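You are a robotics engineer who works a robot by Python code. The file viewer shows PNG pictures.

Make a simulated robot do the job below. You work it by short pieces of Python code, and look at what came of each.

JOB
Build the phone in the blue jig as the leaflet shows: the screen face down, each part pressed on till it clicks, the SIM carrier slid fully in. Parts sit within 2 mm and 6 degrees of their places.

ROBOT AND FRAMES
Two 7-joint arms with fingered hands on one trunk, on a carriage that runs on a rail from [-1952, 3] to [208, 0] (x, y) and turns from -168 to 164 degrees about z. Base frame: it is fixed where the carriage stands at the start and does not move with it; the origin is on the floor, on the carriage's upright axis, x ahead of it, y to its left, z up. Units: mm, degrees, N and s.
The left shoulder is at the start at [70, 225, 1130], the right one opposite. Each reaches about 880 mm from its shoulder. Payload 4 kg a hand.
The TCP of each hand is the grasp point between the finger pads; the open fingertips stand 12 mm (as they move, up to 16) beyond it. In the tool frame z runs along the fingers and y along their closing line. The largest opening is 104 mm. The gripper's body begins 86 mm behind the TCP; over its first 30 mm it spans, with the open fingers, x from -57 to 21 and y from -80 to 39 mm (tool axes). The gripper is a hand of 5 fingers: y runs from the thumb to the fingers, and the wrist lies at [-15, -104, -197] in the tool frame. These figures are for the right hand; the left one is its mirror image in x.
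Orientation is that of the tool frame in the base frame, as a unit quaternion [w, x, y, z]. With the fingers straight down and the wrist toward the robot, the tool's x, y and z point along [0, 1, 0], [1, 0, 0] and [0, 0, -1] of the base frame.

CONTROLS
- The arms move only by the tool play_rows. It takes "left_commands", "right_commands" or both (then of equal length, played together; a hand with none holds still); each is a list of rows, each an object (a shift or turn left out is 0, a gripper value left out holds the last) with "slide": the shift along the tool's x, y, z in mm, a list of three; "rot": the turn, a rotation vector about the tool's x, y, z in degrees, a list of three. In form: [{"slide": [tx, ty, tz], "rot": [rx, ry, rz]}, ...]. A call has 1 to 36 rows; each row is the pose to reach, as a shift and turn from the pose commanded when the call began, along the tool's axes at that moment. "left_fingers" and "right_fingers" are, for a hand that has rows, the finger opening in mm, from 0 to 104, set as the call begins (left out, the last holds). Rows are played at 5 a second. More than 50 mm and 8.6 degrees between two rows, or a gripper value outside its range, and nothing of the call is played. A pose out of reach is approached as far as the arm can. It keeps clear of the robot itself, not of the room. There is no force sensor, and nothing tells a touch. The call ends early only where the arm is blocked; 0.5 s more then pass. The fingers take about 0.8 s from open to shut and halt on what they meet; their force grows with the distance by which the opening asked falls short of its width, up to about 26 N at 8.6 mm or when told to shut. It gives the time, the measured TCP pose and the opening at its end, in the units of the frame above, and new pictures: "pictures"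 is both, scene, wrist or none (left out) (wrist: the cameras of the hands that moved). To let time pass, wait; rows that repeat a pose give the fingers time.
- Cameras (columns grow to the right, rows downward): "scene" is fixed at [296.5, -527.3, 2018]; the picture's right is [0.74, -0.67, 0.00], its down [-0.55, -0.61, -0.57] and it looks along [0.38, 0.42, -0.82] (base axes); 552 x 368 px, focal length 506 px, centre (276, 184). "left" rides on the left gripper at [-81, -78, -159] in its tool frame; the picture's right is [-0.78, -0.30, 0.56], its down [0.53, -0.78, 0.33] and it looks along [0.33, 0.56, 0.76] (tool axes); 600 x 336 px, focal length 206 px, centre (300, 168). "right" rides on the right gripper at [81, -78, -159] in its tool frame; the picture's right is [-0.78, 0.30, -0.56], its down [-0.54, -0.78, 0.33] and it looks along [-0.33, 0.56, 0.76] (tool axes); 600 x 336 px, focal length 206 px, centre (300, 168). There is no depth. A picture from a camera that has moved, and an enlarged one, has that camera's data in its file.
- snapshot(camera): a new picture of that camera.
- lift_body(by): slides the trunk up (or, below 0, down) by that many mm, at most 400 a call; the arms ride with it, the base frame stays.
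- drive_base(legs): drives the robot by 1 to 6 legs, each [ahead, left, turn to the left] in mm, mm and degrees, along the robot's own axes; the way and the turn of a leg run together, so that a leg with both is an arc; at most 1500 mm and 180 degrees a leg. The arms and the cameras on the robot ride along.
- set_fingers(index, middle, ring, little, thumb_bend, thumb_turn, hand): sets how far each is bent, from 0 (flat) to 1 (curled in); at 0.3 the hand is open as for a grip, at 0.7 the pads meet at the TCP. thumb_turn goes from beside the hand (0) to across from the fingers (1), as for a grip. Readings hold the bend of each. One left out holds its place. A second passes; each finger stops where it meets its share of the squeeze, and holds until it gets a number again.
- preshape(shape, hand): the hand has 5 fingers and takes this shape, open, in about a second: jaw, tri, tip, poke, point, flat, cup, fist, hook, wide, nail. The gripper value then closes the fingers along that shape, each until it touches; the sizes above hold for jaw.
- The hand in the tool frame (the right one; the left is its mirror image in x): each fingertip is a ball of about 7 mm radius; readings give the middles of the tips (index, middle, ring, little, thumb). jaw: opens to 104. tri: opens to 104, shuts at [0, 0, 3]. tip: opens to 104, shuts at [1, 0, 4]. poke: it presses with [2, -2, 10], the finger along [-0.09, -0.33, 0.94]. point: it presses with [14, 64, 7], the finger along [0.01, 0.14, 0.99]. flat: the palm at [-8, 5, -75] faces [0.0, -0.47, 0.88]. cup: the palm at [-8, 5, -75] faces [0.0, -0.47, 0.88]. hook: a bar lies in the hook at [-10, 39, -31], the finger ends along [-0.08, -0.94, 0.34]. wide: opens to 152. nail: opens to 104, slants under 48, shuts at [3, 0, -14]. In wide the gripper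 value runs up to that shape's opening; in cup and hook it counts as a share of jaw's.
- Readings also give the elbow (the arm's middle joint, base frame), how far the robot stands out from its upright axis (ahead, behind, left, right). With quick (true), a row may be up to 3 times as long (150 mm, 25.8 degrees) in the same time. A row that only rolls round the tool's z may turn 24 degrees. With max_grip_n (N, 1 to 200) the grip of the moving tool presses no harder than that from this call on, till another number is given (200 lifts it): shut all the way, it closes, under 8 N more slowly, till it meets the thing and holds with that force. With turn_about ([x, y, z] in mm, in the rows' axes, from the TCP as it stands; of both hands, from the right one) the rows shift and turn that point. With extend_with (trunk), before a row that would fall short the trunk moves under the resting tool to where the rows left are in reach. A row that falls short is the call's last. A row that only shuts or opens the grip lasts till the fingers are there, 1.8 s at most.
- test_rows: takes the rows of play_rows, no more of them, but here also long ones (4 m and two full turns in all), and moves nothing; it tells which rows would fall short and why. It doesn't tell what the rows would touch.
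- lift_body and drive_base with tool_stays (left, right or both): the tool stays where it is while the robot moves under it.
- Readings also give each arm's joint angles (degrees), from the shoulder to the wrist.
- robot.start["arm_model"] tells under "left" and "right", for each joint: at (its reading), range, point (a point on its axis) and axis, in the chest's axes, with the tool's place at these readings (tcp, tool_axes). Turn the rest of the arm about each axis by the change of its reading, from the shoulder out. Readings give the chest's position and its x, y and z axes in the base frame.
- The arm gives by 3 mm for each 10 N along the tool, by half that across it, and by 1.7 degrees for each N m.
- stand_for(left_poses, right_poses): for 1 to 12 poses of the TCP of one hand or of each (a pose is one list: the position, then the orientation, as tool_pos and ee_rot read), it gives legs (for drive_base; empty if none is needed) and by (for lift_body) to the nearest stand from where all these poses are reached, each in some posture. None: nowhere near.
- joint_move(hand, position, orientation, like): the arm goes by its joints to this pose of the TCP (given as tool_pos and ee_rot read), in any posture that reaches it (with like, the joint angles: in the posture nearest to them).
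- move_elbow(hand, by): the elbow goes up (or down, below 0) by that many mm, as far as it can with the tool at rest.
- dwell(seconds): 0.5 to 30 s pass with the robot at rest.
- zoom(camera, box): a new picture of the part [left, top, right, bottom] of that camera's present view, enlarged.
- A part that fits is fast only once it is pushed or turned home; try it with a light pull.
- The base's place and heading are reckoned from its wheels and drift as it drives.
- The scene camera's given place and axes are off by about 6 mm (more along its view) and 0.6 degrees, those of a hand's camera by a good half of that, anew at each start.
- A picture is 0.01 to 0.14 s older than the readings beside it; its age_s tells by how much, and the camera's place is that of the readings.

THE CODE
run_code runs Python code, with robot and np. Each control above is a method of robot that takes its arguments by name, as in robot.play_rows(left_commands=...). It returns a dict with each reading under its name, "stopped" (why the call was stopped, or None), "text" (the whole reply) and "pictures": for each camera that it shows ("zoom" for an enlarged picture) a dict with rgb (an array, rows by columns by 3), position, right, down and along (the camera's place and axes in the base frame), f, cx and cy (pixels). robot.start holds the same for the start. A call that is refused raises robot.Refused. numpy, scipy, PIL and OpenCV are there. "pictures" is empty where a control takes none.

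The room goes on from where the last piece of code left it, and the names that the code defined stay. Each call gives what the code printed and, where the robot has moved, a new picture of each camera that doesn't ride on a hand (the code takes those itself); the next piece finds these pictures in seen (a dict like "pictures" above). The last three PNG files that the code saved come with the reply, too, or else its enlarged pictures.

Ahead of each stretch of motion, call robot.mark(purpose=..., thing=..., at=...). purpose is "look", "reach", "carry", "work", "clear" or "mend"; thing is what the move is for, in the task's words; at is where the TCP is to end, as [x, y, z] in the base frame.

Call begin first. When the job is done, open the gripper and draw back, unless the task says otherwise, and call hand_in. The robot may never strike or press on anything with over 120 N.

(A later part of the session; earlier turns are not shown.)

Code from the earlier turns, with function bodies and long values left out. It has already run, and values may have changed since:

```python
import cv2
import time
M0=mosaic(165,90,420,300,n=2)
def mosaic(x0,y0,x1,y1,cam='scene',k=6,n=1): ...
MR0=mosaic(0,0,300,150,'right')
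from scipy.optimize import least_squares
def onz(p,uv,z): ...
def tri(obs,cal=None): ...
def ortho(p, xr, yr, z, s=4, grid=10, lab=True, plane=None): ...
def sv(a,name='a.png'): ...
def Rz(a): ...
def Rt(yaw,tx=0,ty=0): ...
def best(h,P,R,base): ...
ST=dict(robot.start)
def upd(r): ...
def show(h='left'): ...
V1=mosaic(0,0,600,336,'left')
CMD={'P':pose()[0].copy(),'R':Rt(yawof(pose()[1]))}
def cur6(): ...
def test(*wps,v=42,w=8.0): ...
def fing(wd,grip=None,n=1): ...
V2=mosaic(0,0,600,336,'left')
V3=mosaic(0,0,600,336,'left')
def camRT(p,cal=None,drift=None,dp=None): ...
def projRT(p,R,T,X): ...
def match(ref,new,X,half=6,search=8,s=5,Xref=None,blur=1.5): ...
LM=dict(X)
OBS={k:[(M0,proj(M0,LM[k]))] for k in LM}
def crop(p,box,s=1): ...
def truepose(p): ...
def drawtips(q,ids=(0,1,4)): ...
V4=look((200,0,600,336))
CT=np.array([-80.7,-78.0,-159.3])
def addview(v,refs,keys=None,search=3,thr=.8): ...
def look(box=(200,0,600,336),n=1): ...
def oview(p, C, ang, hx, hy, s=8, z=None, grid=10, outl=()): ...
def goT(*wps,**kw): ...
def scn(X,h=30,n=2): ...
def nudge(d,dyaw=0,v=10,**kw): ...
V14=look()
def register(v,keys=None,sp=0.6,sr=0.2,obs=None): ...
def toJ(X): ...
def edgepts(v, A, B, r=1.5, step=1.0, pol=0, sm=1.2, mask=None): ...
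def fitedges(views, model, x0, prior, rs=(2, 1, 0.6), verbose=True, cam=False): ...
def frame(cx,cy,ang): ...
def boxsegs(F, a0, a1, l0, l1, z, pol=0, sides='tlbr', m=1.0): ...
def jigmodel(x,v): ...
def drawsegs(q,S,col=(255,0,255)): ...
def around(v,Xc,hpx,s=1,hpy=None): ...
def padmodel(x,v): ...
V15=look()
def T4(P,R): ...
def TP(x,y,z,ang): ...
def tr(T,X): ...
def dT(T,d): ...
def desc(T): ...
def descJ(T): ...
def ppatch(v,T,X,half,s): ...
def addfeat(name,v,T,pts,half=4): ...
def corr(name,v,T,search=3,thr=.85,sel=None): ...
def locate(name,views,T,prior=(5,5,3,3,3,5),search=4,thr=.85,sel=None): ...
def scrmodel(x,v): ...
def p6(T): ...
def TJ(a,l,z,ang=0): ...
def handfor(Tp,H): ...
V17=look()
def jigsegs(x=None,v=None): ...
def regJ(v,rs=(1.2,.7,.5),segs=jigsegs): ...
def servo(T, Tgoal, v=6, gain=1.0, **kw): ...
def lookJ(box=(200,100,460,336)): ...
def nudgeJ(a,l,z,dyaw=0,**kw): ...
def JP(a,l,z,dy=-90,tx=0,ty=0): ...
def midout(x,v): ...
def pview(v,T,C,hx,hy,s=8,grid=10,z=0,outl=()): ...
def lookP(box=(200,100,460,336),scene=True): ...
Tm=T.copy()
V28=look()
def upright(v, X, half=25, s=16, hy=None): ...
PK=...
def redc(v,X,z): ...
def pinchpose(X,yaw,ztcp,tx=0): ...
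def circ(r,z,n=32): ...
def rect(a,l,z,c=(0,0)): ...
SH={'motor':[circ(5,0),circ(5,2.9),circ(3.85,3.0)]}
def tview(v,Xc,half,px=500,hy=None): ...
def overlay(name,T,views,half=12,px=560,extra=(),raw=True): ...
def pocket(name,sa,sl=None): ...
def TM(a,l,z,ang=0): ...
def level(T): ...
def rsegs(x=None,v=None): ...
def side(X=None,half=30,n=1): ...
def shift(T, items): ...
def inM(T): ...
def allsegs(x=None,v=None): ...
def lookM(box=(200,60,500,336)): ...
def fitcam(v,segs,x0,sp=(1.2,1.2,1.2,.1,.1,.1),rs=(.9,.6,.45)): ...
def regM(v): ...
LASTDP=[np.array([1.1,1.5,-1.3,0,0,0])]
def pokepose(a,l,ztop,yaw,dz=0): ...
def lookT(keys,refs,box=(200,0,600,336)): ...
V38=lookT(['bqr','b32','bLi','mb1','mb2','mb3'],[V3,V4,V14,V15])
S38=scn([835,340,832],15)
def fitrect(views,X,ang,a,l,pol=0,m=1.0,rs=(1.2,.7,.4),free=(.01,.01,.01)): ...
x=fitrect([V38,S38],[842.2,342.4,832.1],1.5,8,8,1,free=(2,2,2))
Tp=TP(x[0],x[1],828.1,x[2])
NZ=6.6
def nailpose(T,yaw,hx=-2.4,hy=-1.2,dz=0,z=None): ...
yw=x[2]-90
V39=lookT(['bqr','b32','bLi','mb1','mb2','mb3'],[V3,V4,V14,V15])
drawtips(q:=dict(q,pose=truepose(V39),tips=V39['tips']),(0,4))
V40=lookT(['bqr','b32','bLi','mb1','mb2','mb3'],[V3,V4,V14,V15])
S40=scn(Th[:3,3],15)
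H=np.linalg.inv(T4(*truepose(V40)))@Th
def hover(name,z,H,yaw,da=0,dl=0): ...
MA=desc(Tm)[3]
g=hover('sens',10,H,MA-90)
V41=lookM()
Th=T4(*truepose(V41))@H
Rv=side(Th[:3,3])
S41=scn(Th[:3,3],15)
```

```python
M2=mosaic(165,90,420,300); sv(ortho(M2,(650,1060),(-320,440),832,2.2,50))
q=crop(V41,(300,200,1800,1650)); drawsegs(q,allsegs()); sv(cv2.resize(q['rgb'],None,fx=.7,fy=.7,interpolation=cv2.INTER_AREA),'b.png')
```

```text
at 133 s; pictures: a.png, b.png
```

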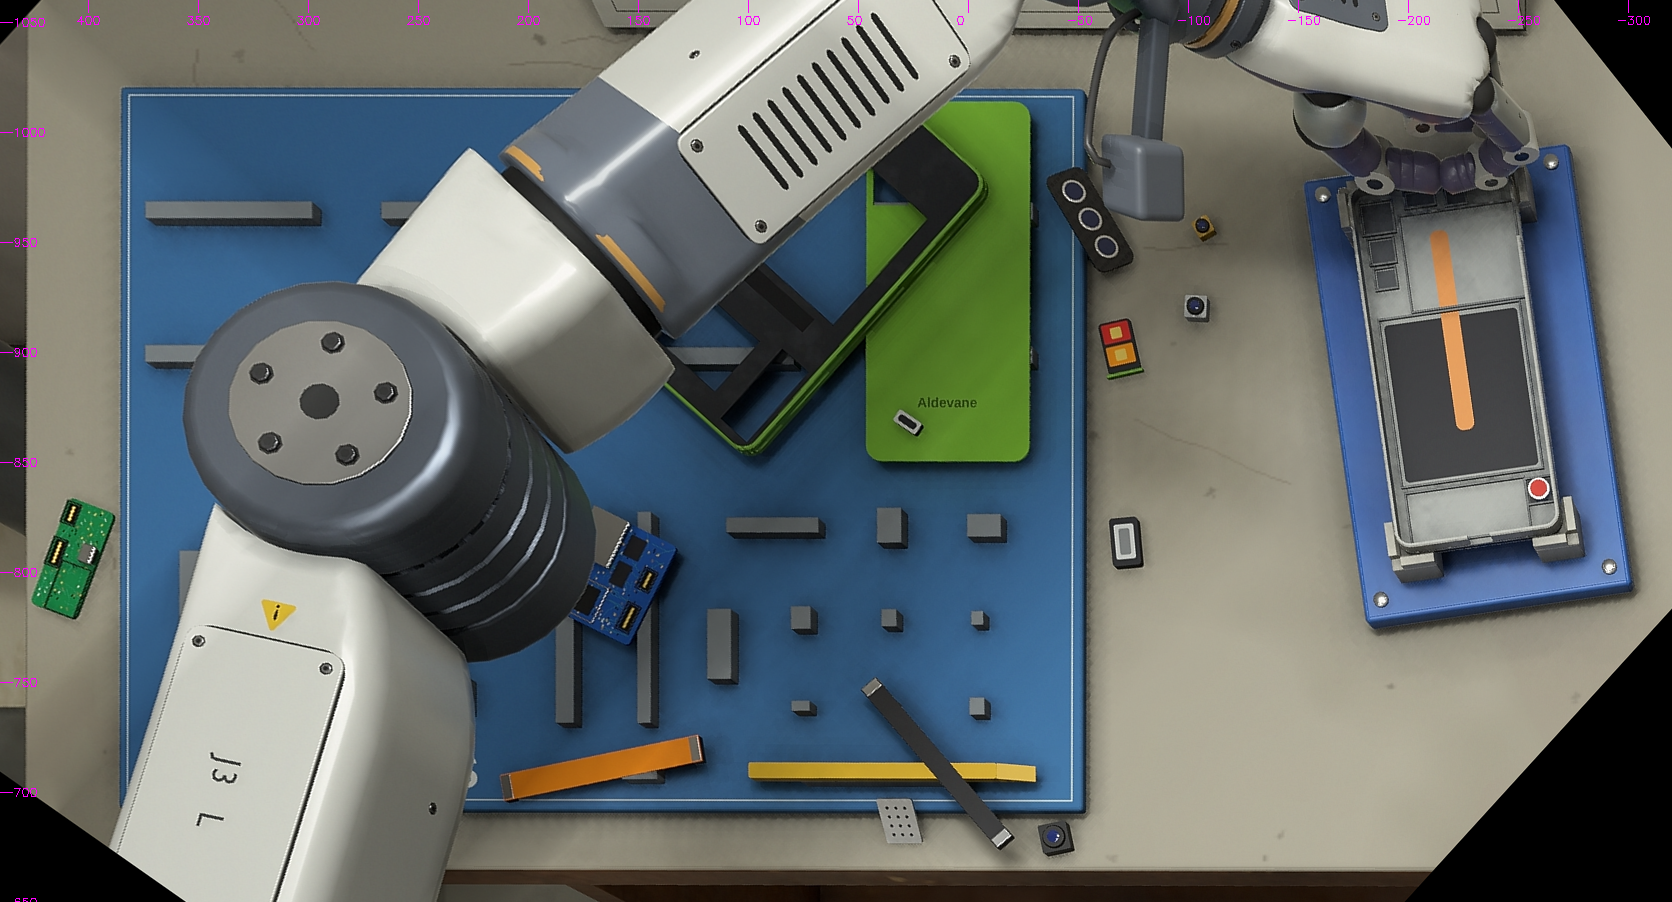

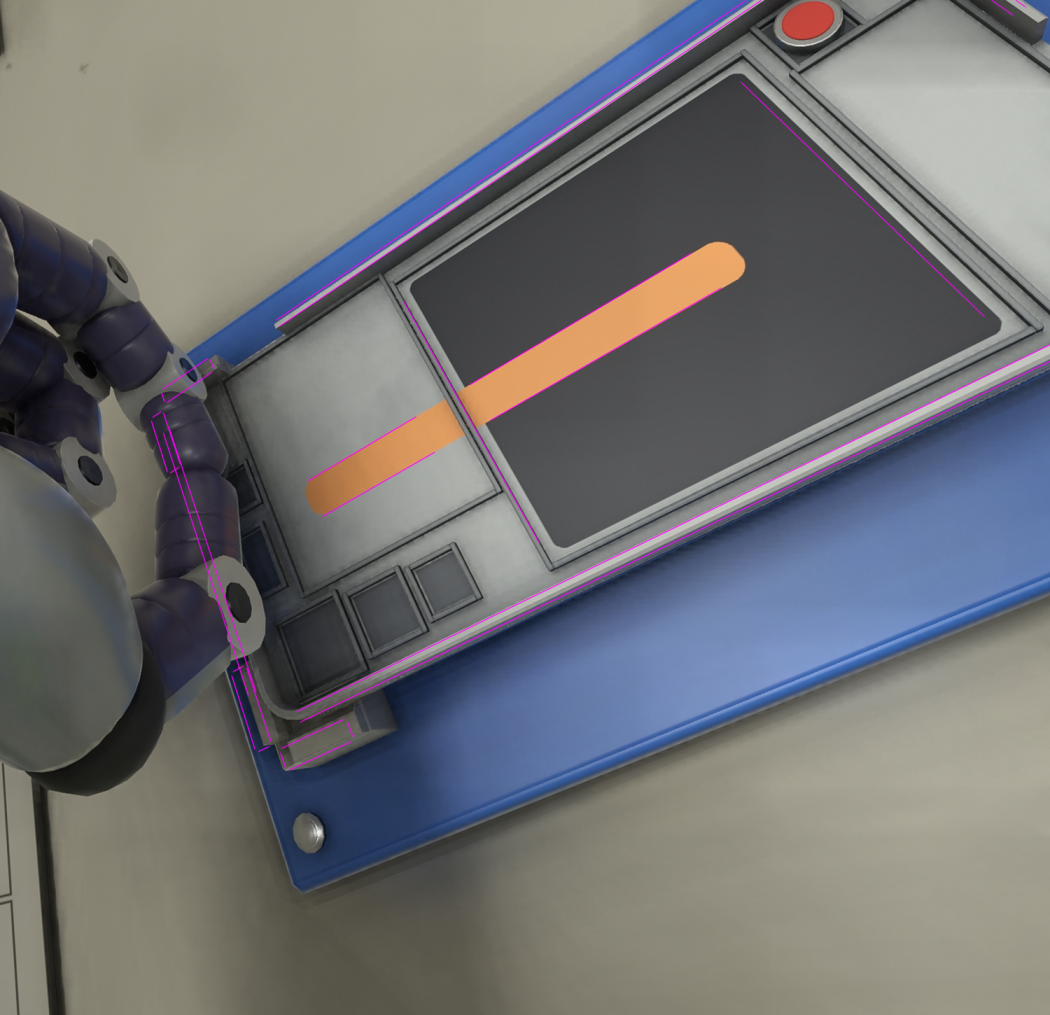

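```python
def fitcam(v,segs,x0,sp=(1.5,1.5,1.5,.12,.12,.12),rs=(.9,.6,.45),pts=()):
    x=np.array(x0,float); Xp=np.array([o[0] for o in pts]); Up=np.array([o[1] for o in pts])
    for r in rs:
        v['dp']=x; Xs=[];Us=[];Ns=[];ks=[];ws=[]
        for A,B,pol in segs:
            t,U,N,k=edgepts(v,A,B,r,pol=pol)
            if len(t)>1: Xs.append(A+np.outer(t,B-A)); Us.append(U); Ns.append(N); ks.append(k); ws.append(np.full(len(t),1/np.sqrt(max(len(t),8)/3)))
        Xs,Us,Ns,ks,ws=map(np.concatenate,(Xs,Us,Ns,ks,ws))
        e=lambda x:((projRT(v,*camRT(v,dp=x),Xs)-Us)*Ns).sum(1)/ks
        ep=lambda x:((projRT(v,*camRT(v,dp=x),Xp)-Up)*np.linalg.norm(Xp-v['position'],axis=1)[:,None]/v['f']).ravel() if len(pts) else np.zeros(0)
        rob=lambda z:np.sign(z)*np.sqrt(np.log1p(z*z))
        x=least_squares(lambda x:np.r_[rob(e(x)/.12)*ws,1.5*rob(ep(x)/.2),x/sp],x).x
    v['dp']=x; return x,(ws**2*(abs(e(x))<.15)).sum()+3*(abs(ep(x))<.35).sum()
import io,contextlib
def regM(v):
    v['dp']=np.zeros(6); cs=corr('mid',v,Tm,3.5,.9); ob=[(tr(Tm,c[0]),c[1]) for c in cs]
    for k in('sNL','sFL','sFR','sNR'):
        bestm=(None,.8)
        for p,uv0 in OBS[k]:
            if p is V17 or p is V1 or p is MR0:
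                uv,sc,d=match(p,v,LM[k],half=5,search=3.5,Xref=onz(p,uv0,LM[k][2]))
                if sc>bestm[1]: bestm=(uv,sc)
        if bestm[0] is not None: ob.append((LM[k],bestm[0]))
    cands=[LASTDP[-1]*[1,1,1,0,0,0],np.zeros(6)]
    if ob:
        with contextlib.redirect_stdout(io.StringIO()): register(v,obs=ob,sp=1.5,sr=.12)
        cands.append(v['dp'].copy())
    x,n=max([fitcam(v,allsegs(),c,pts=ob) for c in cands],key=lambda r:r[1])
    v['dp']=x; LASTDP.append(x.copy()); print('regM pts',len(ob),'inl %.0f'%n,'dp',x,'true',truepose(v)[0],'-cmd',truepose(v)[0]-CMD['P'])
regM(V41)
Rw=mosaic(60,100,300,220,'right'); Rw.update({k:Rv[k] for k in('position','_R','dp','pose')})
sv(upright(Rw,[870,200,830],170,5,45)['rgb'])
Lw=look((150,150,600,336)); sv(cv2.resize(Lw['rgb'],None,fx=.6,fy=.6,interpolation=cv2.INTER_AREA),'b.png')
```

```text
regM pts 8 inl 77 dp [ 1.49  1.08  0.23 -0.12  0.15  0.1 ] true [ 964.29 -225.12  853.33] -cmd [-0.35  3.98 -0.03]
at 133 s; pictures: a.png, b.png
```

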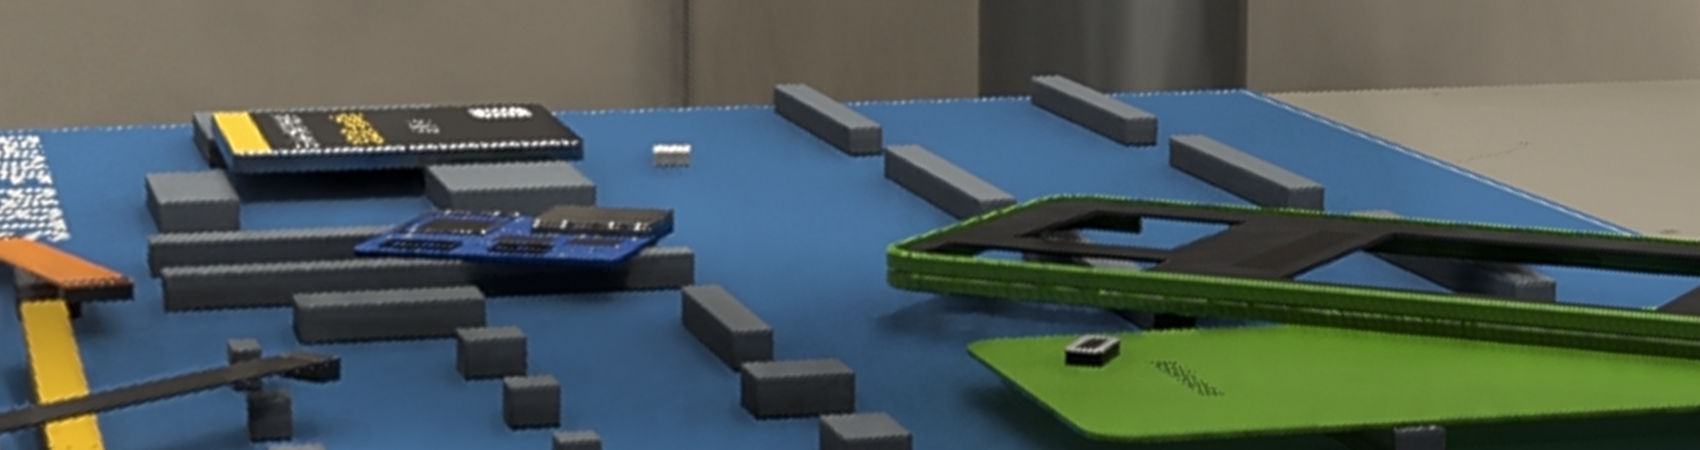

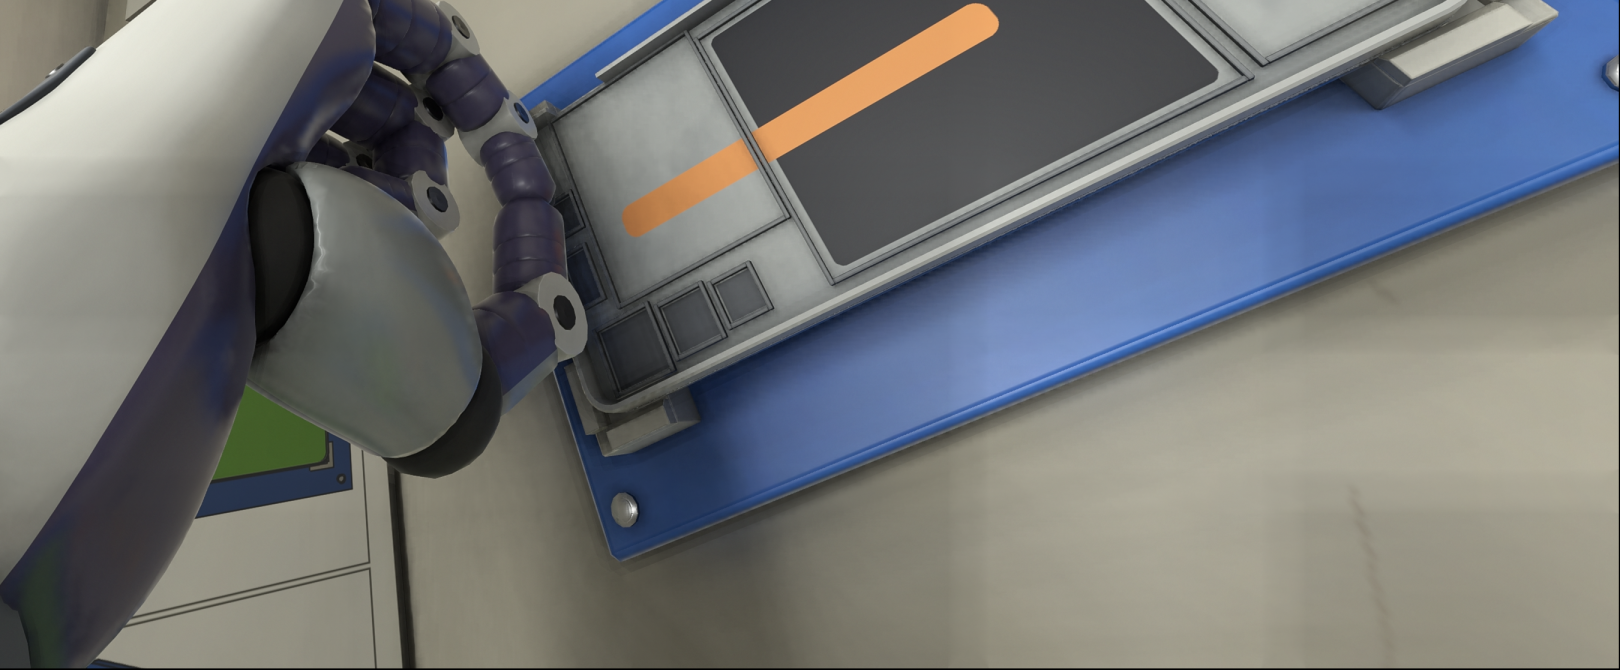

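```python
q=upright(Rw,[870,200,830],170,5,45); Xs=onz(q,(672,155),830); print(Xs)
robot.mark(purpose='mend',thing='sensor',at=[Xs[0].round(),Xs[1].round(),820])
OFF=np.array([0.2,1.5,0.3])
c=cur6()
goT([c[0]-8,c[1]+40,875,-82],[855,290,872,-88],[Xs[0]+2,Xs[1],850,-88],v=42,fingers=16.5)
V42=lookT(['bqr','b32','bLi','mb1','mb2','mb3'],[V3,V4,V14,V15]); S42=scn(Xs,15)
sv(np.hstack([oview(v,[Xs[0],Xs[1],832.0],0,30,30,8) for v in (V42,S42)]))
```

```text
[854.91 303.46 830.  ]
t 136.6 at [854.8 303.1 848.8] err [-1.91  1.14 -0.9 ] rot err [0.   0.   0.18] w 16.7
bqr 0.99 [-1.  -0.2]; b32 1.00 [-1.  -0.2]; bLi 1.00 [-1.  -0.2]; mb1 0.99 [-1.  -0.3]; mb2 0.99 [-1.  -0.3]; mb3 0.99 [-0.9 -0.3]; 
reg n 6 dp [ 1.04  0.13 -0.05  0.03  0.01 -0.02] rms 0.19 true [855.84 303.23 848.75] -cmd [-0.87  1.26 -0.95]
at 137 s; pictures: scene, a.png
```

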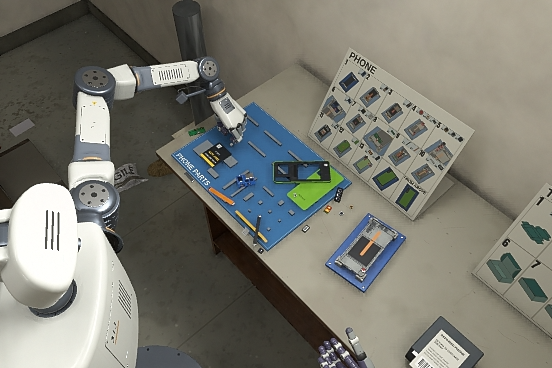

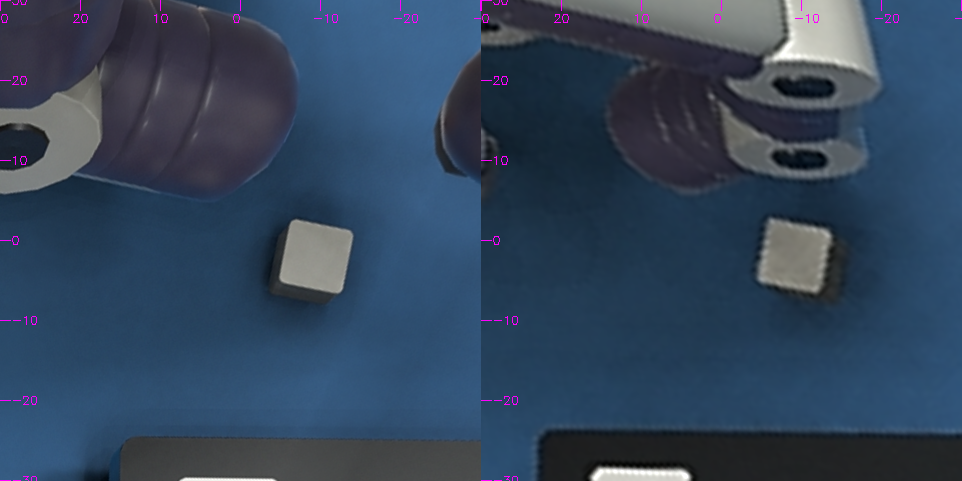

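```python
x=fitrect([V42,S42],[852.9,293.9,832.0],-10,8,8,1,free=(2,2,2)); Tp=TP(x[0],x[1],828.0,x[2]); yw=x[2]-90
for P_,y_,t_ in (([760,-130,830],-90,78),([770,-120,830],-100,78),([760,-130,830],-75,78),([780,-130,830],-110,78)):
    print(P_,y_,best('left',P_,Rt(y_,0,t_),(198,-36.2,1130)), (np.array(P_)+Rt(y_,0,t_)@CT).round())
OFF=np.array([-0.3,1.0,0.0])
def nailpose(T,yaw,hx=-2.4,hy=-1.2,dz=0,z=None,tx=0): return list(np.r_[T[:2,3],(T[2,3] if z is None else z)+dz]-Rt(yaw,tx)@np.array([hx,hy,-7.6]))+[yaw,tx]
goT(nailpose(Tp,yw,-2.6,dz=5.5),v=12,hold=1)
V43=lookT(['bqr','b32','bLi','mb1','mb2','mb3'],[V3,V4,V14,V15]); print(V43['tips'][[0,4]])
pt=tr(np.linalg.inv(T4(*truepose(V43))),Tp[:3,3]); print('part in tool',pt)
nudge(CMD['R']@(pt-[-2.6,-1.2,-8.8]),v=3.5,hold=1)
V44=lookT(['bqr','b32','bLi','mb1','mb2','mb3'],[V3,V4,V14,V15]); print(V44['tips'][[0,4]])
pt=tr(np.linalg.inv(T4(*truepose(V44))),Tp[:3,3]); print('part in tool',pt)
Rw=side(Tp[:3,3]); sv(np.hstack([upright(V44,Tp[:3,3]+[0,0,5],20,12)['rgb'],upright(Rw,Tp[:3,3]+[0,0,5],20,12)['rgb']]))
```

```text
fit [852.8  294.14 -11.31   8.13   8.13 832.29] n 48 inl 1.00 mad 0.03
[760, -130, 830] -90 (347, 20, array([ 30.,  53., -72., 124., -39., -66.,  12.]), array([633., 283., 943.])) [587. -52. 784.]
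[770, -120, 830] -100 (348, 20, array([ 16.,  59., -56., 124., -41., -45.,  11.]), array([606., 330., 950.])) [614. -13. 784.]
[760, -130, 830] -75 (366, 24, array([ 40.,  44., -82., 120., -35., -88.,  13.]), array([654., 221., 934.])) [573. -99. 784.]
[780, -130, 830] -110 (366, 24, array([  9.,  59., -44., 120., -39., -26.,   8.]), array([592., 344., 949.])) [644.   2. 784.]
t 137.8 at [853.5 291.8 826.4] err [-1.92  0.35  0.5 ] rot err [-0.02 -0.23  0.06] w 16.7
bqr 0.97 [-0.7 -0.2]; b32 0.99 [-0.5 -0.1]; bLi 1.00 [-0.4 -0. ]; mb1 0.99 [-0.5  0.4]; mb2 0.99 [-0.5  0.4]; mb3 0.99 [-0.4  0.3]; 
reg n 6 dp [ 0.53  0.53  0.62  0.02  0.02 -0.03] rms 0.37 true [854.03 292.33 827.02] -cmd [-1.38  0.88  1.12]
[[ -2.9  15.7 -13. ]
 [ -2.9 -15.3 -15. ]]
part in tool [-1.56 -1.53 -0.98]
t 138.8 at [856.4 291.5 821. ] err [-0.11 -0.07  2.92] rot err [-0.14 -0.22  0.06] w 17.3
bqr 0.98 [ 0.5 -0.5]; b32 0.99 [ 0.5 -0.5]; bLi 0.99 [ 0.5 -0.5]; mb1 0.99 [ 0.4 -0.7]; mb2 0.99 [ 0.6 -0.7]; mb3 0.99 [ 0.7 -0.6]; 
reg n 6 dp [-0.51  0.43 -0.09  0.02  0.01 -0.03] rms 0.44 true [855.89 291.93 820.91] -cmd [-0.61  0.36  2.83]
[[ -2.6  15.  -14.1]
 [ -2.9 -15.3 -15. ]]
part in tool [-3.43 -1.55 -7.11]
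side reg 7 [-1.48 -0.67  0.03 -0.04  0.06 -0.12]
at 139 s; pictures: scene, a.png
```

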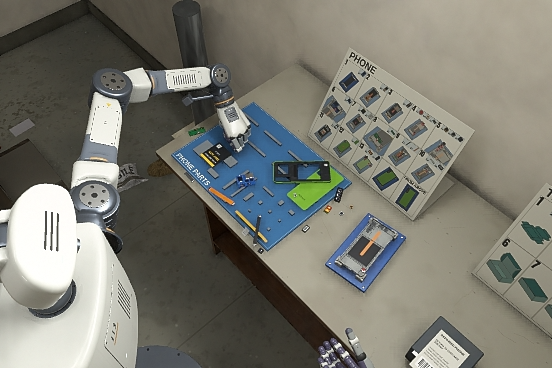

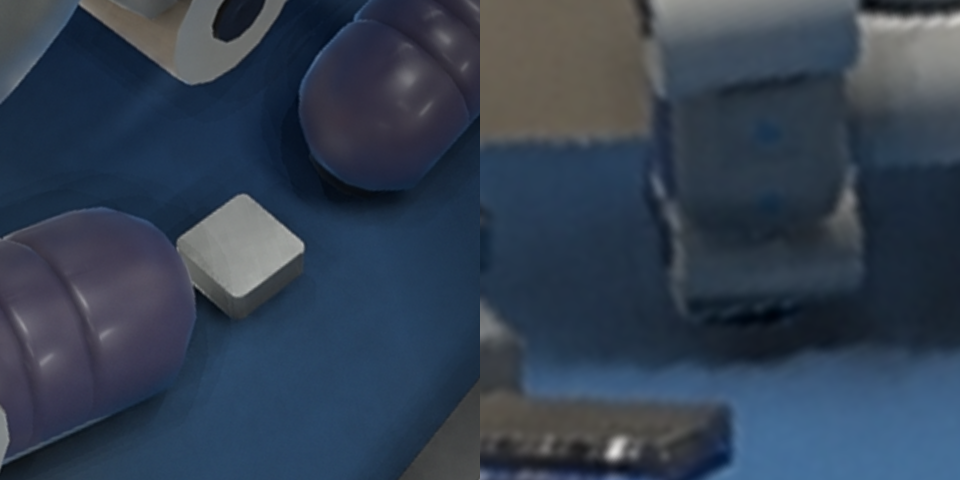

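```python
fing(0,10,n=3); time.sleep(1)
V45=look((240,150,400,300)); V45['dp']=V44['dp']
nudge([0,0,10],v=5); print(ST['left_fingertips']); time.sleep(1.5)
V46=look((240,150,400,300)); V46['dp']=V44['dp']
def handview(v,half=11,px=520): P,R=truepose(v); return upright(v,P+R@np.array([-2.5,-2,-9]),half,px/2/half)['rgb']
sv(np.hstack([handview(v) for v in (V45,V46,V40)]))
```

```text
w 7.1 [[-3.6, 7.3, -14.1], [10.0, -2.6, -47.6], [24.7, -7.2, -55.2], [36.2, -7.8, -61.7], [-2.6, -15.2, -14.9]] [-0.61 -2.57  3.82]
t 141.4 at [856.1 291.9 828.6] err [-0.41  0.33  0.52] rot err [ 0.09 -0.24 -0.05] w 2.0
[[-4.0, 5.2, -14.6], [7.7, -2.0, -57.9], [24.2, -5.3, -63.6], [36.7, -6.0, -70.4], [-3.4, -12.1, -15.0]]
at 141 s; pictures: scene, a.png
```

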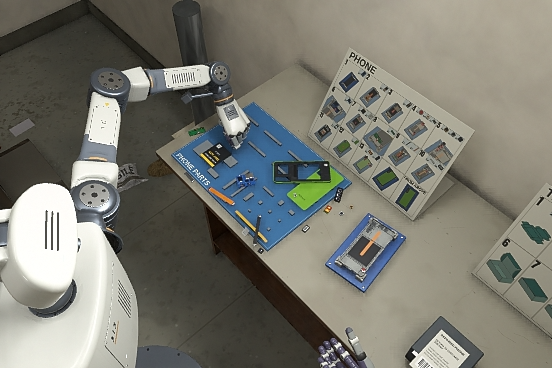

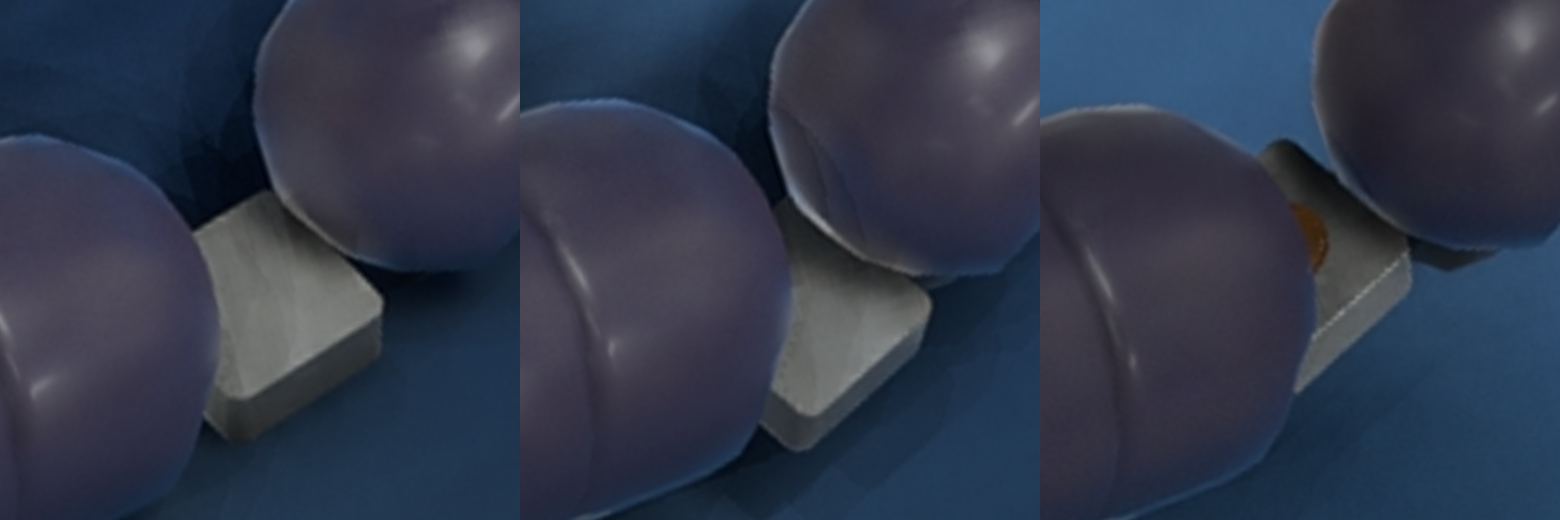

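```python
time.sleep(2); V47=look((240,150,400,300)); V47['dp']=V44['dp']; P,R=truepose(V47); S47=scn(P+[0,0,8],15)
sv(np.hstack([handview(V46),handview(V47),upright(S47,P+R@np.array([-2.5,-2,-9]),13,20)['rgb']]))
print(robot.snapshot(camera='left')['text'])
```

```text
taken
at 141 s; pictures: a.png
```

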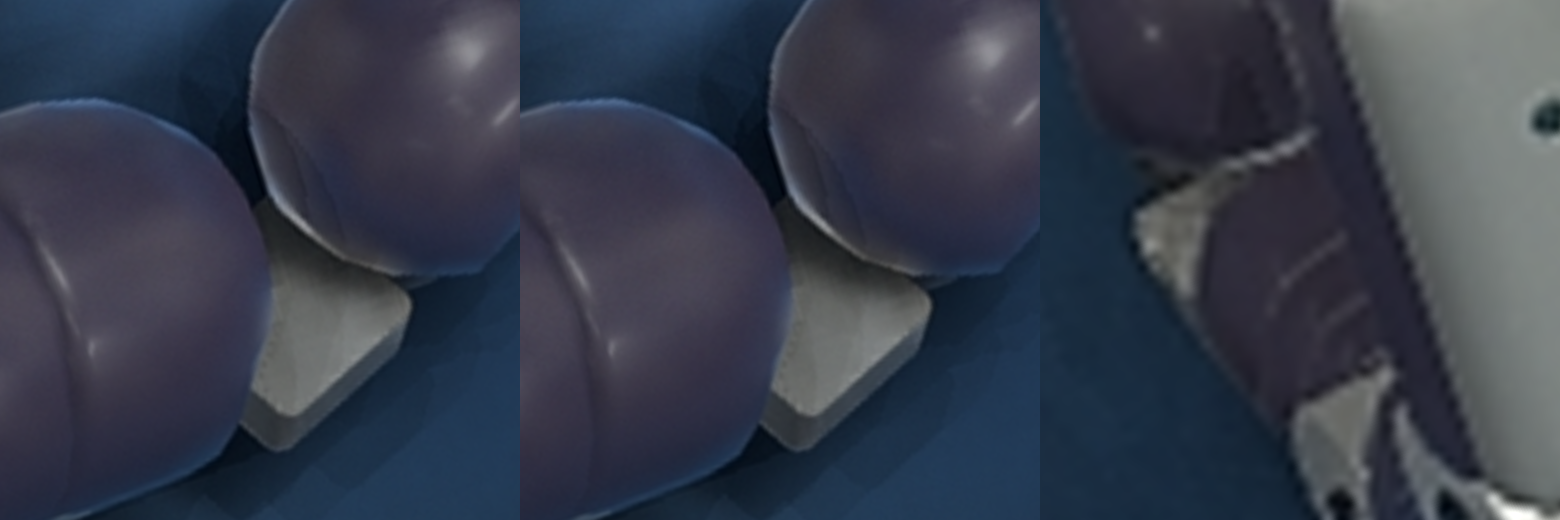

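```python
AX=np.array([-2.6,-2,-14.3])
def axpose(X,yaw,tx=0,ty=0): return list(np.array(X,float)-Rt(yaw,tx,ty)@AX)+[yaw,tx,ty]
robot.mark(purpose='mend',thing='sensor (turn it right side up)',at=[762,-145,826])
OFF=np.array([0,0.5,0.3])
wps=[axpose([852,285,862],-100),axpose([835,60,868],-92,0,8),axpose([775,-110,862],-90,0,48),axpose([750,-145,842],-90,0,72)]
test(*wps,v=34)
goT(*wps,v=34,hold=1); show()
time.sleep(1); V48=look((200,60,500,336)); P,R=truepose(V48); Xa=P+R@AX; Rv=side(Xa,60)
sv(np.hstack([handview(V48,px=500),upright(Rv,Xa+[-35,20,5],80,6.25,40)['rgb']]))
```

```text
every row is in reach
left fingertips at the last pose, as now bent (base frame): [[749.0, -151.0, 841.0], [711.0, -144.0, 866.0], [711.0, -140.0, 884.0], [709.0, -141.0, 897.0], [749.0, -134.0, 842.0]]
t 145.5 at [ 763.  -147.9  840.1] err [-1.4  -0.4   0.35] rot err [ 0.03 -0.02  0.16] w 1.8
t 145.5 left [ 763.  -147.9  840.1] yaw -89.84 z-axis [0.9512, 0.0028, -0.3087] w 1.8 nail 
 q [55.6, 53.0, -96.8, 123.6, -27.0, -72.1, 22.9] elbow [686.3, 242.7, 1011.0] chest [197.5, -0.0, 1139.0] 
 tips [[-4.0, 5.2, -14.6], [7.9, -2.4, -58.7], [24.8, -4.8, -65.0], [36.7, -5.1, -70.5], [-3.4, -12.1, -15.0]]
side reg 7 [-0.82 -0.32  0.19 -0.09  0.1  -0.09]
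at 145 s; pictures: scene, a.png
```

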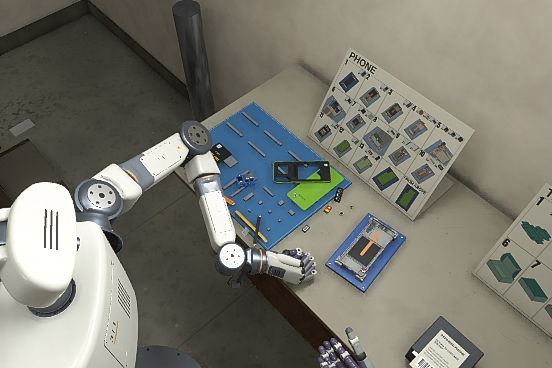

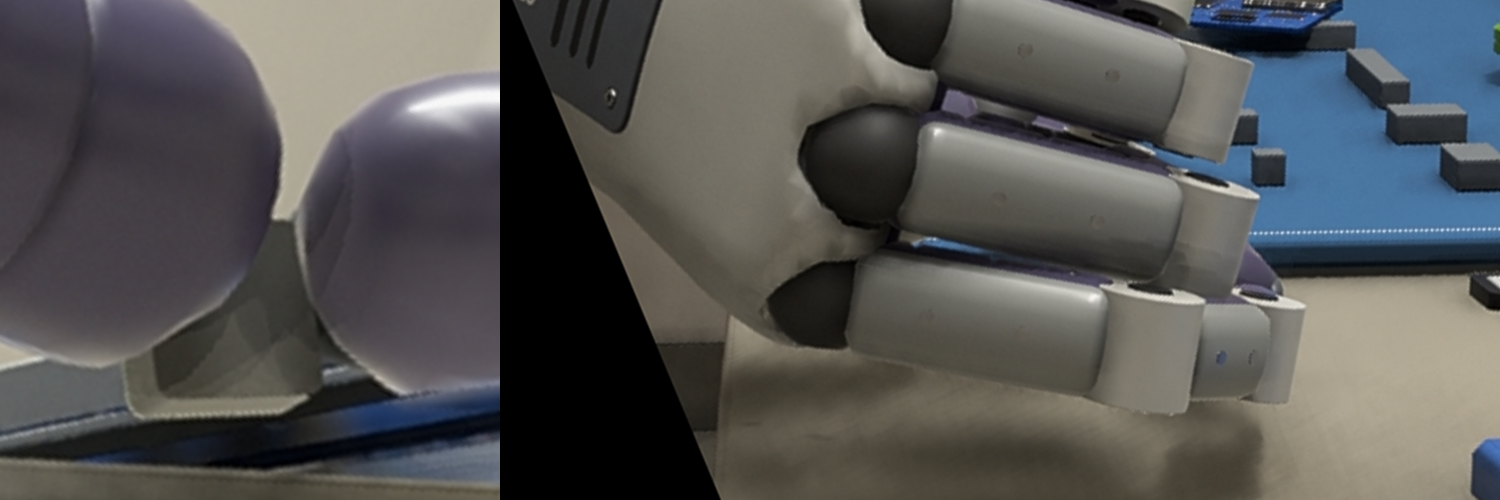

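```python
nudge([0,0,-12.3],v=5,hold=1)
fing(15)
c=cur6(); Xa=CMD['P']+CMD['R']@AX; OFF=np.zeros(3)
goT(axpose(Xa+[2,0,14],-90,0,70),axpose(Xa+[16,0,32],-90,0,40),axpose(Xa+[22,0,30],-90,0,0),v=12)
time.sleep(1); V49=look(); addview(V49,[V17,V1,V2,M0,V28],keys=['sNL','sNR','camB','matNR','spk','shield'],search=4,thr=.75); register(V49,sp=1,sr=.12); S49=scn([755,-145,824],15); Rv=side([755,-145,824],30)
sv(np.hstack([upright(v,[758,-145,824],22,11)['rgb'] for v in (V49,S49,Rv)]))
```

```text
t 146.6 at [ 761.9 -148.2  827.7] err [-2.5  -0.7   0.25] rot err [ 0.03 -0.02  0.16] w 1.8
w 15.5 [[-2.8, 15.4, -13.5], [8.9, -3.1, -47.8], [24.6, -6.4, -57.7], [37.2, -7.5, -64.1], [-2.3, -14.9, -15.7]] [-2.4  -0.6   0.25]
t 150.7 at [ 774.4 -147.7  845.4] err [-0.2 -0.2  0.3] rot err [-0.    0.23 -0.23] w 15.4
sNR 0.97 [ 0.7 -0.6]; matNR 0.85 [ 0.9 -0.7]; spk 0.96 [-0.3 -1.7]; 
reg n 3 dp [-0.78  0.61  0.64  0.23 -0.11  0.07] rms 4.70 true [ 773.62 -147.09  846.04] -cmd [-0.98  0.41  0.94]
side reg 6 [-0.85 -0.35 -0.05 -0.05  0.11 -0.11]
at 151 s; pictures: scene, a.png
```

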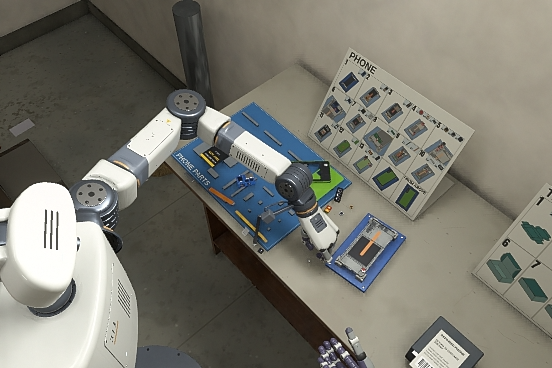

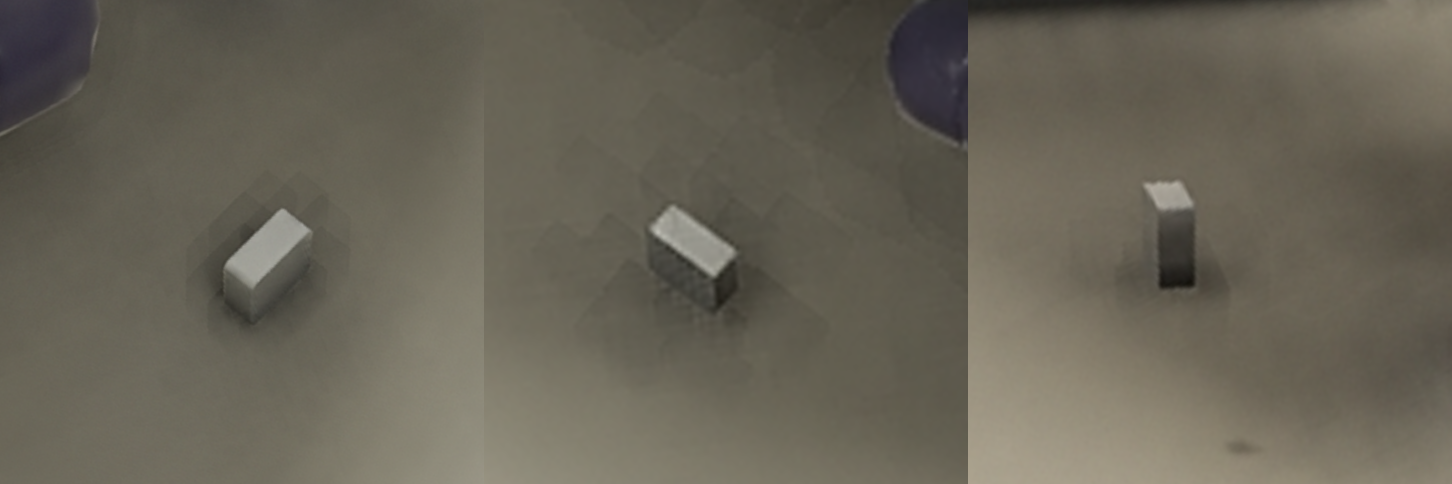

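```python
OBS['spk']=[o for o in OBS['spk'] if o[0] is not V49]
qs=[upright(v,[758,-145,824],22,11) for v in (V49,S49,Rv)]
Xt,e=tri([(qs[1],(209,241)),(qs[2],(201,196))]); print(Xt,e)
IDX=np.array([-2.8,15.4,-13.5])
def idxpose(X,yaw=-90): return list(np.array(X,float)-Rt(yaw)@IDX)+[yaw]
OFF=np.array([-0.5,0.3,0.3])
goT(idxpose(Xt+[12.5,1,14]),idxpose(Xt+[12.5,1,0.8]),v=10)
goT(idxpose(Xt+[1.5,1,0.8]),v=4)
goT(idxpose(Xt+[1.5,-8,26]),v=12)
time.sleep(1); V50=look(); addview(V50,[V17,V1,V2,M0,V28],keys=['sNL','sNR','camB','matNR','shield'],search=4,thr=.75); register(V50,sp=1,sr=.12); S50=scn([755,-145,824],15)
sv(np.hstack([oview(v,[748,-145,824.2],0,25,25,9) for v in (V50,S50)]))
```

```text
[ 754.47 -144.08  828.27] 0.031206619596802713
t 152.2 at [ 769.8 -126.9  815.2] err [-0.47  1.08 -0.07] rot err [-0.    0.11 -0.23] w 15.4
t 153.3 at [ 757.7 -127.6  815.8] err [-1.57  0.38  0.53] rot err [-0.    0.11 -0.23] w 15.4
t 154.5 at [ 758.3 -136.9  841.2] err [-0.97  0.08  0.73] rot err [-0.    0.11 -0.23] w 15.4
sNR 0.96 [-0.5 -1.3]; matNR 0.83 [-0.4 -0.8]; 
reg n 2 dp [ 0.52  0.87 -0.24  0.    0.    0.04] rms 0.08 true [ 758.82 -136.03  840.96] -cmd [-0.44  0.95  0.5 ]
at 155 s; pictures: scene, a.png
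```

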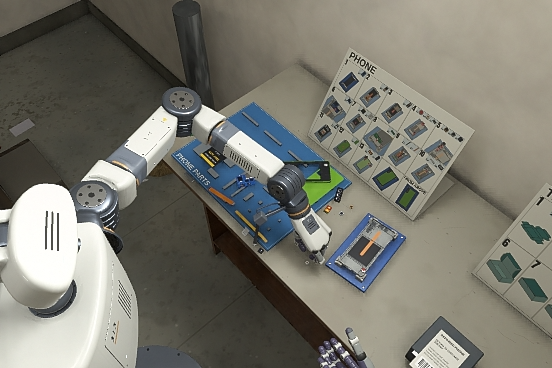

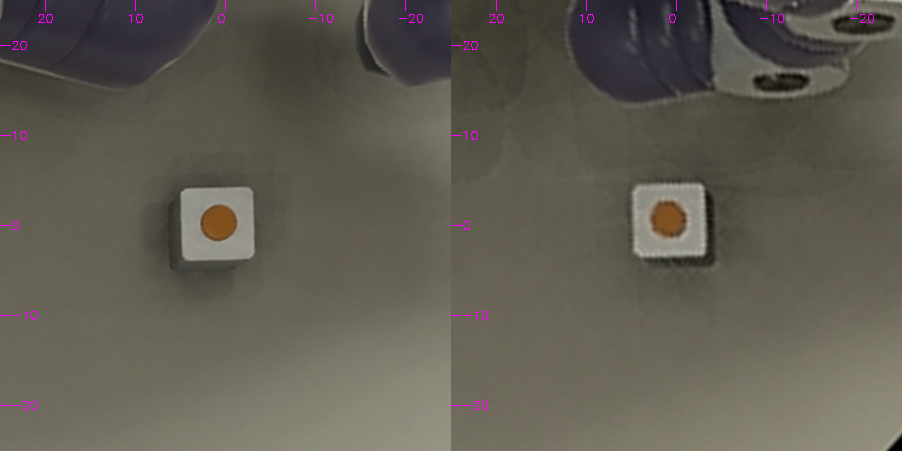

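```python
TABLE=820.3
x=fitrect([V50,S50],[748.4,-144.2,824.0],1,8,8,1,free=(2,2,2)); Tp=TP(x[0],x[1],TABLE,x[2]); yw=x[2]-90+5.5
SH['sens']=[rect(8,8,0),rect(8,8,3.6),circ(2,4.0)]
robot.mark(purpose='reach',thing='sensor',at=[751,-144,813])
def lookK(keys,refs,box=(200,0,600,336),thr=.75):
    time.sleep(1); v=look(box); addview(v,refs,keys=keys,search=4,thr=thr)
    if any(p is v for k in keys for p,uv in OBS[k]): register(v,sp=1,sr=.12)
    return v
OFF=np.array([-0.5,0.8,0.5])
goT(nailpose(Tp,yw,-2.9,dz=5.0),v=12,hold=1)
V51=lookK(['sNL','sNR','camB','matNR','shield'],[V17,V1,V2,M0,V28])
def relfit(v,Tp,a,l,h,pol=1,rs=(2,1,.5)):
    x=fitrect([v],Tp[:3,3]+[0,0,h],desc(Tp)[3],a,l,pol,rs=rs); T=TP(x[0],x[1],Tp[2,3],x[2]); return T
pt=tr(np.linalg.inv(T4(*truepose(V51))),relfit(V51,Tp,8,8,3.65)[:3,3]); print('part in tool',pt)
nudge(CMD['R']@(pt-[-2.9,-1.5,-8.0]),v=3.5,hold=1)
fing(0,10,n=3); time.sleep(1)
V52=look((240,150,400,300)); V52['dp']=V51['dp']
robot.mark(purpose='carry',thing='sensor',at=TM(*PK['sens'],0)[:3,3].round().tolist())
nudge([0,0,10],v=5); print(ST['left_fingertips']); time.sleep(1.5)
V53=look((240,150,400,300)); V53['dp']=V51['dp']
sv(np.hstack([handview(v) for v in (V51,V52,V53)]))
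```

```text
fit [ 748.28 -144.16    1.64    8.05    8.06  824.1 ] n 48 inl 0.75 mad 0.05
t 155.7 at [ 751.8 -144.5  816.3] err [-0.01  1.29 -0.9 ] rot err [-0.11 -0.01 -0.03] w 15.4
sNR 0.94 [-0.3 -0.1]; 
reg n 1 dp [ 0.2   0.12  0.03 -0.    0.    0.01] rms 0.02 true [ 752.   -144.38  816.33] -cmd [ 0.19  1.41 -0.87]
fit [ 748.16 -143.92    1.04    8.      8.    823.95] n 23 inl 1.00 mad 0.04
part in tool [-3.75 -0.93 -3.97]
t 156.4 at [ 751.  -145.6  813.9] err [-0.04  0.87  0.73] rot err [-0.01  0.11 -0.03] w 15.4
w 3.2 [[-4.9, 7.1, -14.2], [8.9, -4.9, -55.6], [24.7, -6.2, -62.5], [36.0, -7.6, -68.9], [-3.3, -12.4, -15.4]] [-0.24  0.57  0.83]
t 159.4 at [ 750.2 -146.9  823.9] err [-0.84 -0.43  0.73] rot err [-0.12  0.11  0.09] w 3.1
[[-4.9, 7.1, -14.2], [8.8, -3.0, -59.0], [25.6, -4.8, -65.3], [37.3, -5.6, -71.0], [-3.3, -12.4, -15.4]]
at 159 s; pictures: scene, a.png
```

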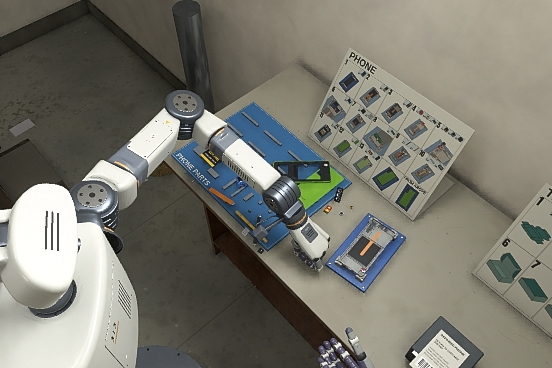

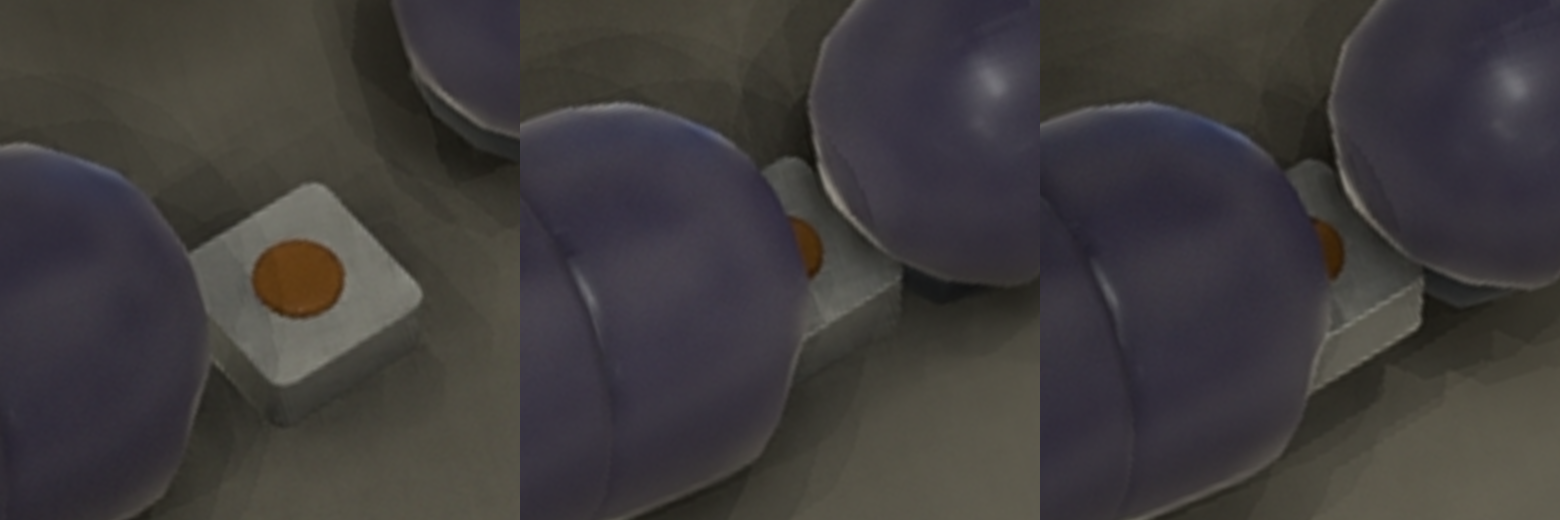

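```python
print(show())
print(PK); print(SH.keys()); print(OFF); print(H)
import time
v=look(); V54=v
sv(handview(v),'a.png')
```

```text
t 159.4 left [ 750.2 -146.9  823.9] yaw -82.78 z-axis [-0.0019, -0.0021, -1.0] w 3.1 nail 
 q [76.7, 60.9, -93.2, 107.4, 78.4, -40.9, 1.6] elbow [699.5, 267.5, 1090.8] chest [197.4, 0.8, 1135.1] 
 tips [[-4.9, 7.1, -14.2], [8.8, -3.0, -59.0], [25.6, -4.8, -65.3], [37.3, -5.6, -71.0], [-3.3, -12.4, -15.4]]
None
{'camB': (69.1, 25.7), 'camS': (54.05, 25.7), 'camG': (41.6, 25.7), 'ear': (75.05, 5.75), 'sens': (74.45, -10.15), 'motor': (-61.95, -29.0)}
dict_keys(['motor', 'sens'])
[-0.5  0.8  0.5]
[[ 1.    0.   -0.   -1.84]
 [ 0.   -1.   -0.   -2.26]
 [ 0.   -0.   -1.   -5.38]
 [ 0.    0.    0.    1.  ]]
at 159 s; pictures: a.png
```

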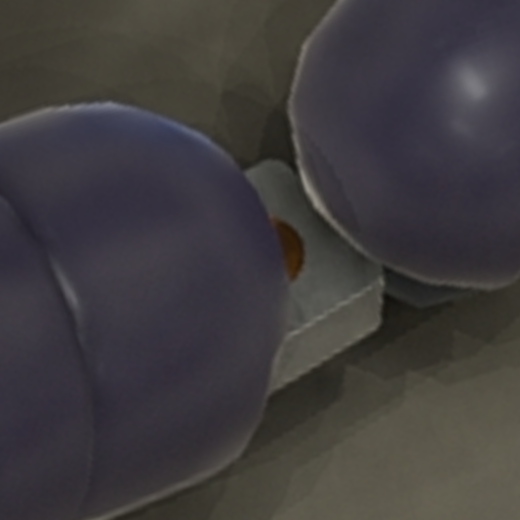

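```python
sv(handview(v),'a.png')
```

```text
at 159 s; pictures: a.png
```

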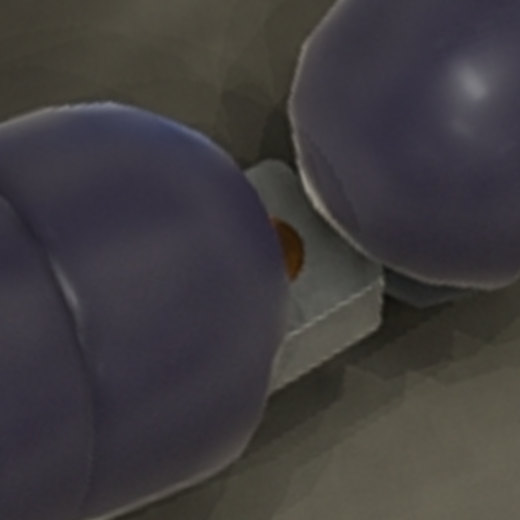

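```python
print([o.round(1).tolist() for o in SH['sens']][:2])
sv(handview(v),'a.png')
```

```text
[[[4.0, 4.0, 0.0], [-4.0, 4.0, 0.0], [-4.0, -4.0, 0.0], [4.0, -4.0, 0.0]], [[4.0, 4.0, 3.6], [-4.0, 4.0, 3.6], [-4.0, -4.0, 3.6], [4.0, -4.0, 3.6]]]
at 159 s; pictures: a.png
```

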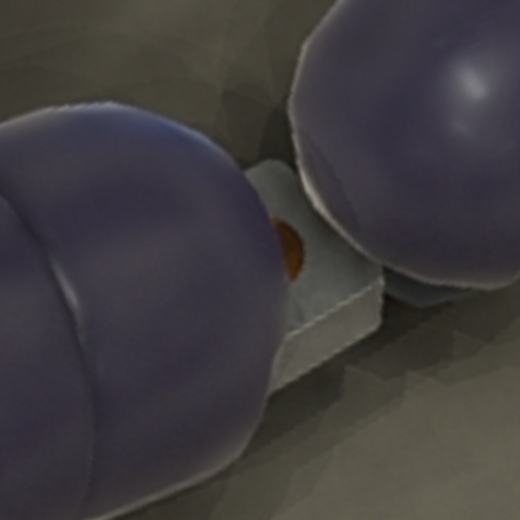

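```python
print(yw,cur6())
H=T4(np.array([-3,-2.5,-6.8]),Rt(-82.9).T@Rz(1.6))
v=mosaic(200,60,500,336,'left'); v=look((200,60,500,336))
Th=T4(*truepose(v)); T=Th@H; print(desc(T))
sd=side(T[:3,3],14)
sv(overlay('sens',T,[v,sd],10,600),'a.png')
```

```text
-82.86246799478785 [ 751.04 -146.47  823.17  -82.86    0.      0.  ]
[ 746.92 -144.78  830.7     1.72    0.11   -0.12]
side reg 7 [-0.82 -0.51  0.08 -0.06  0.11 -0.09]
at 159 s; pictures: a.png
```

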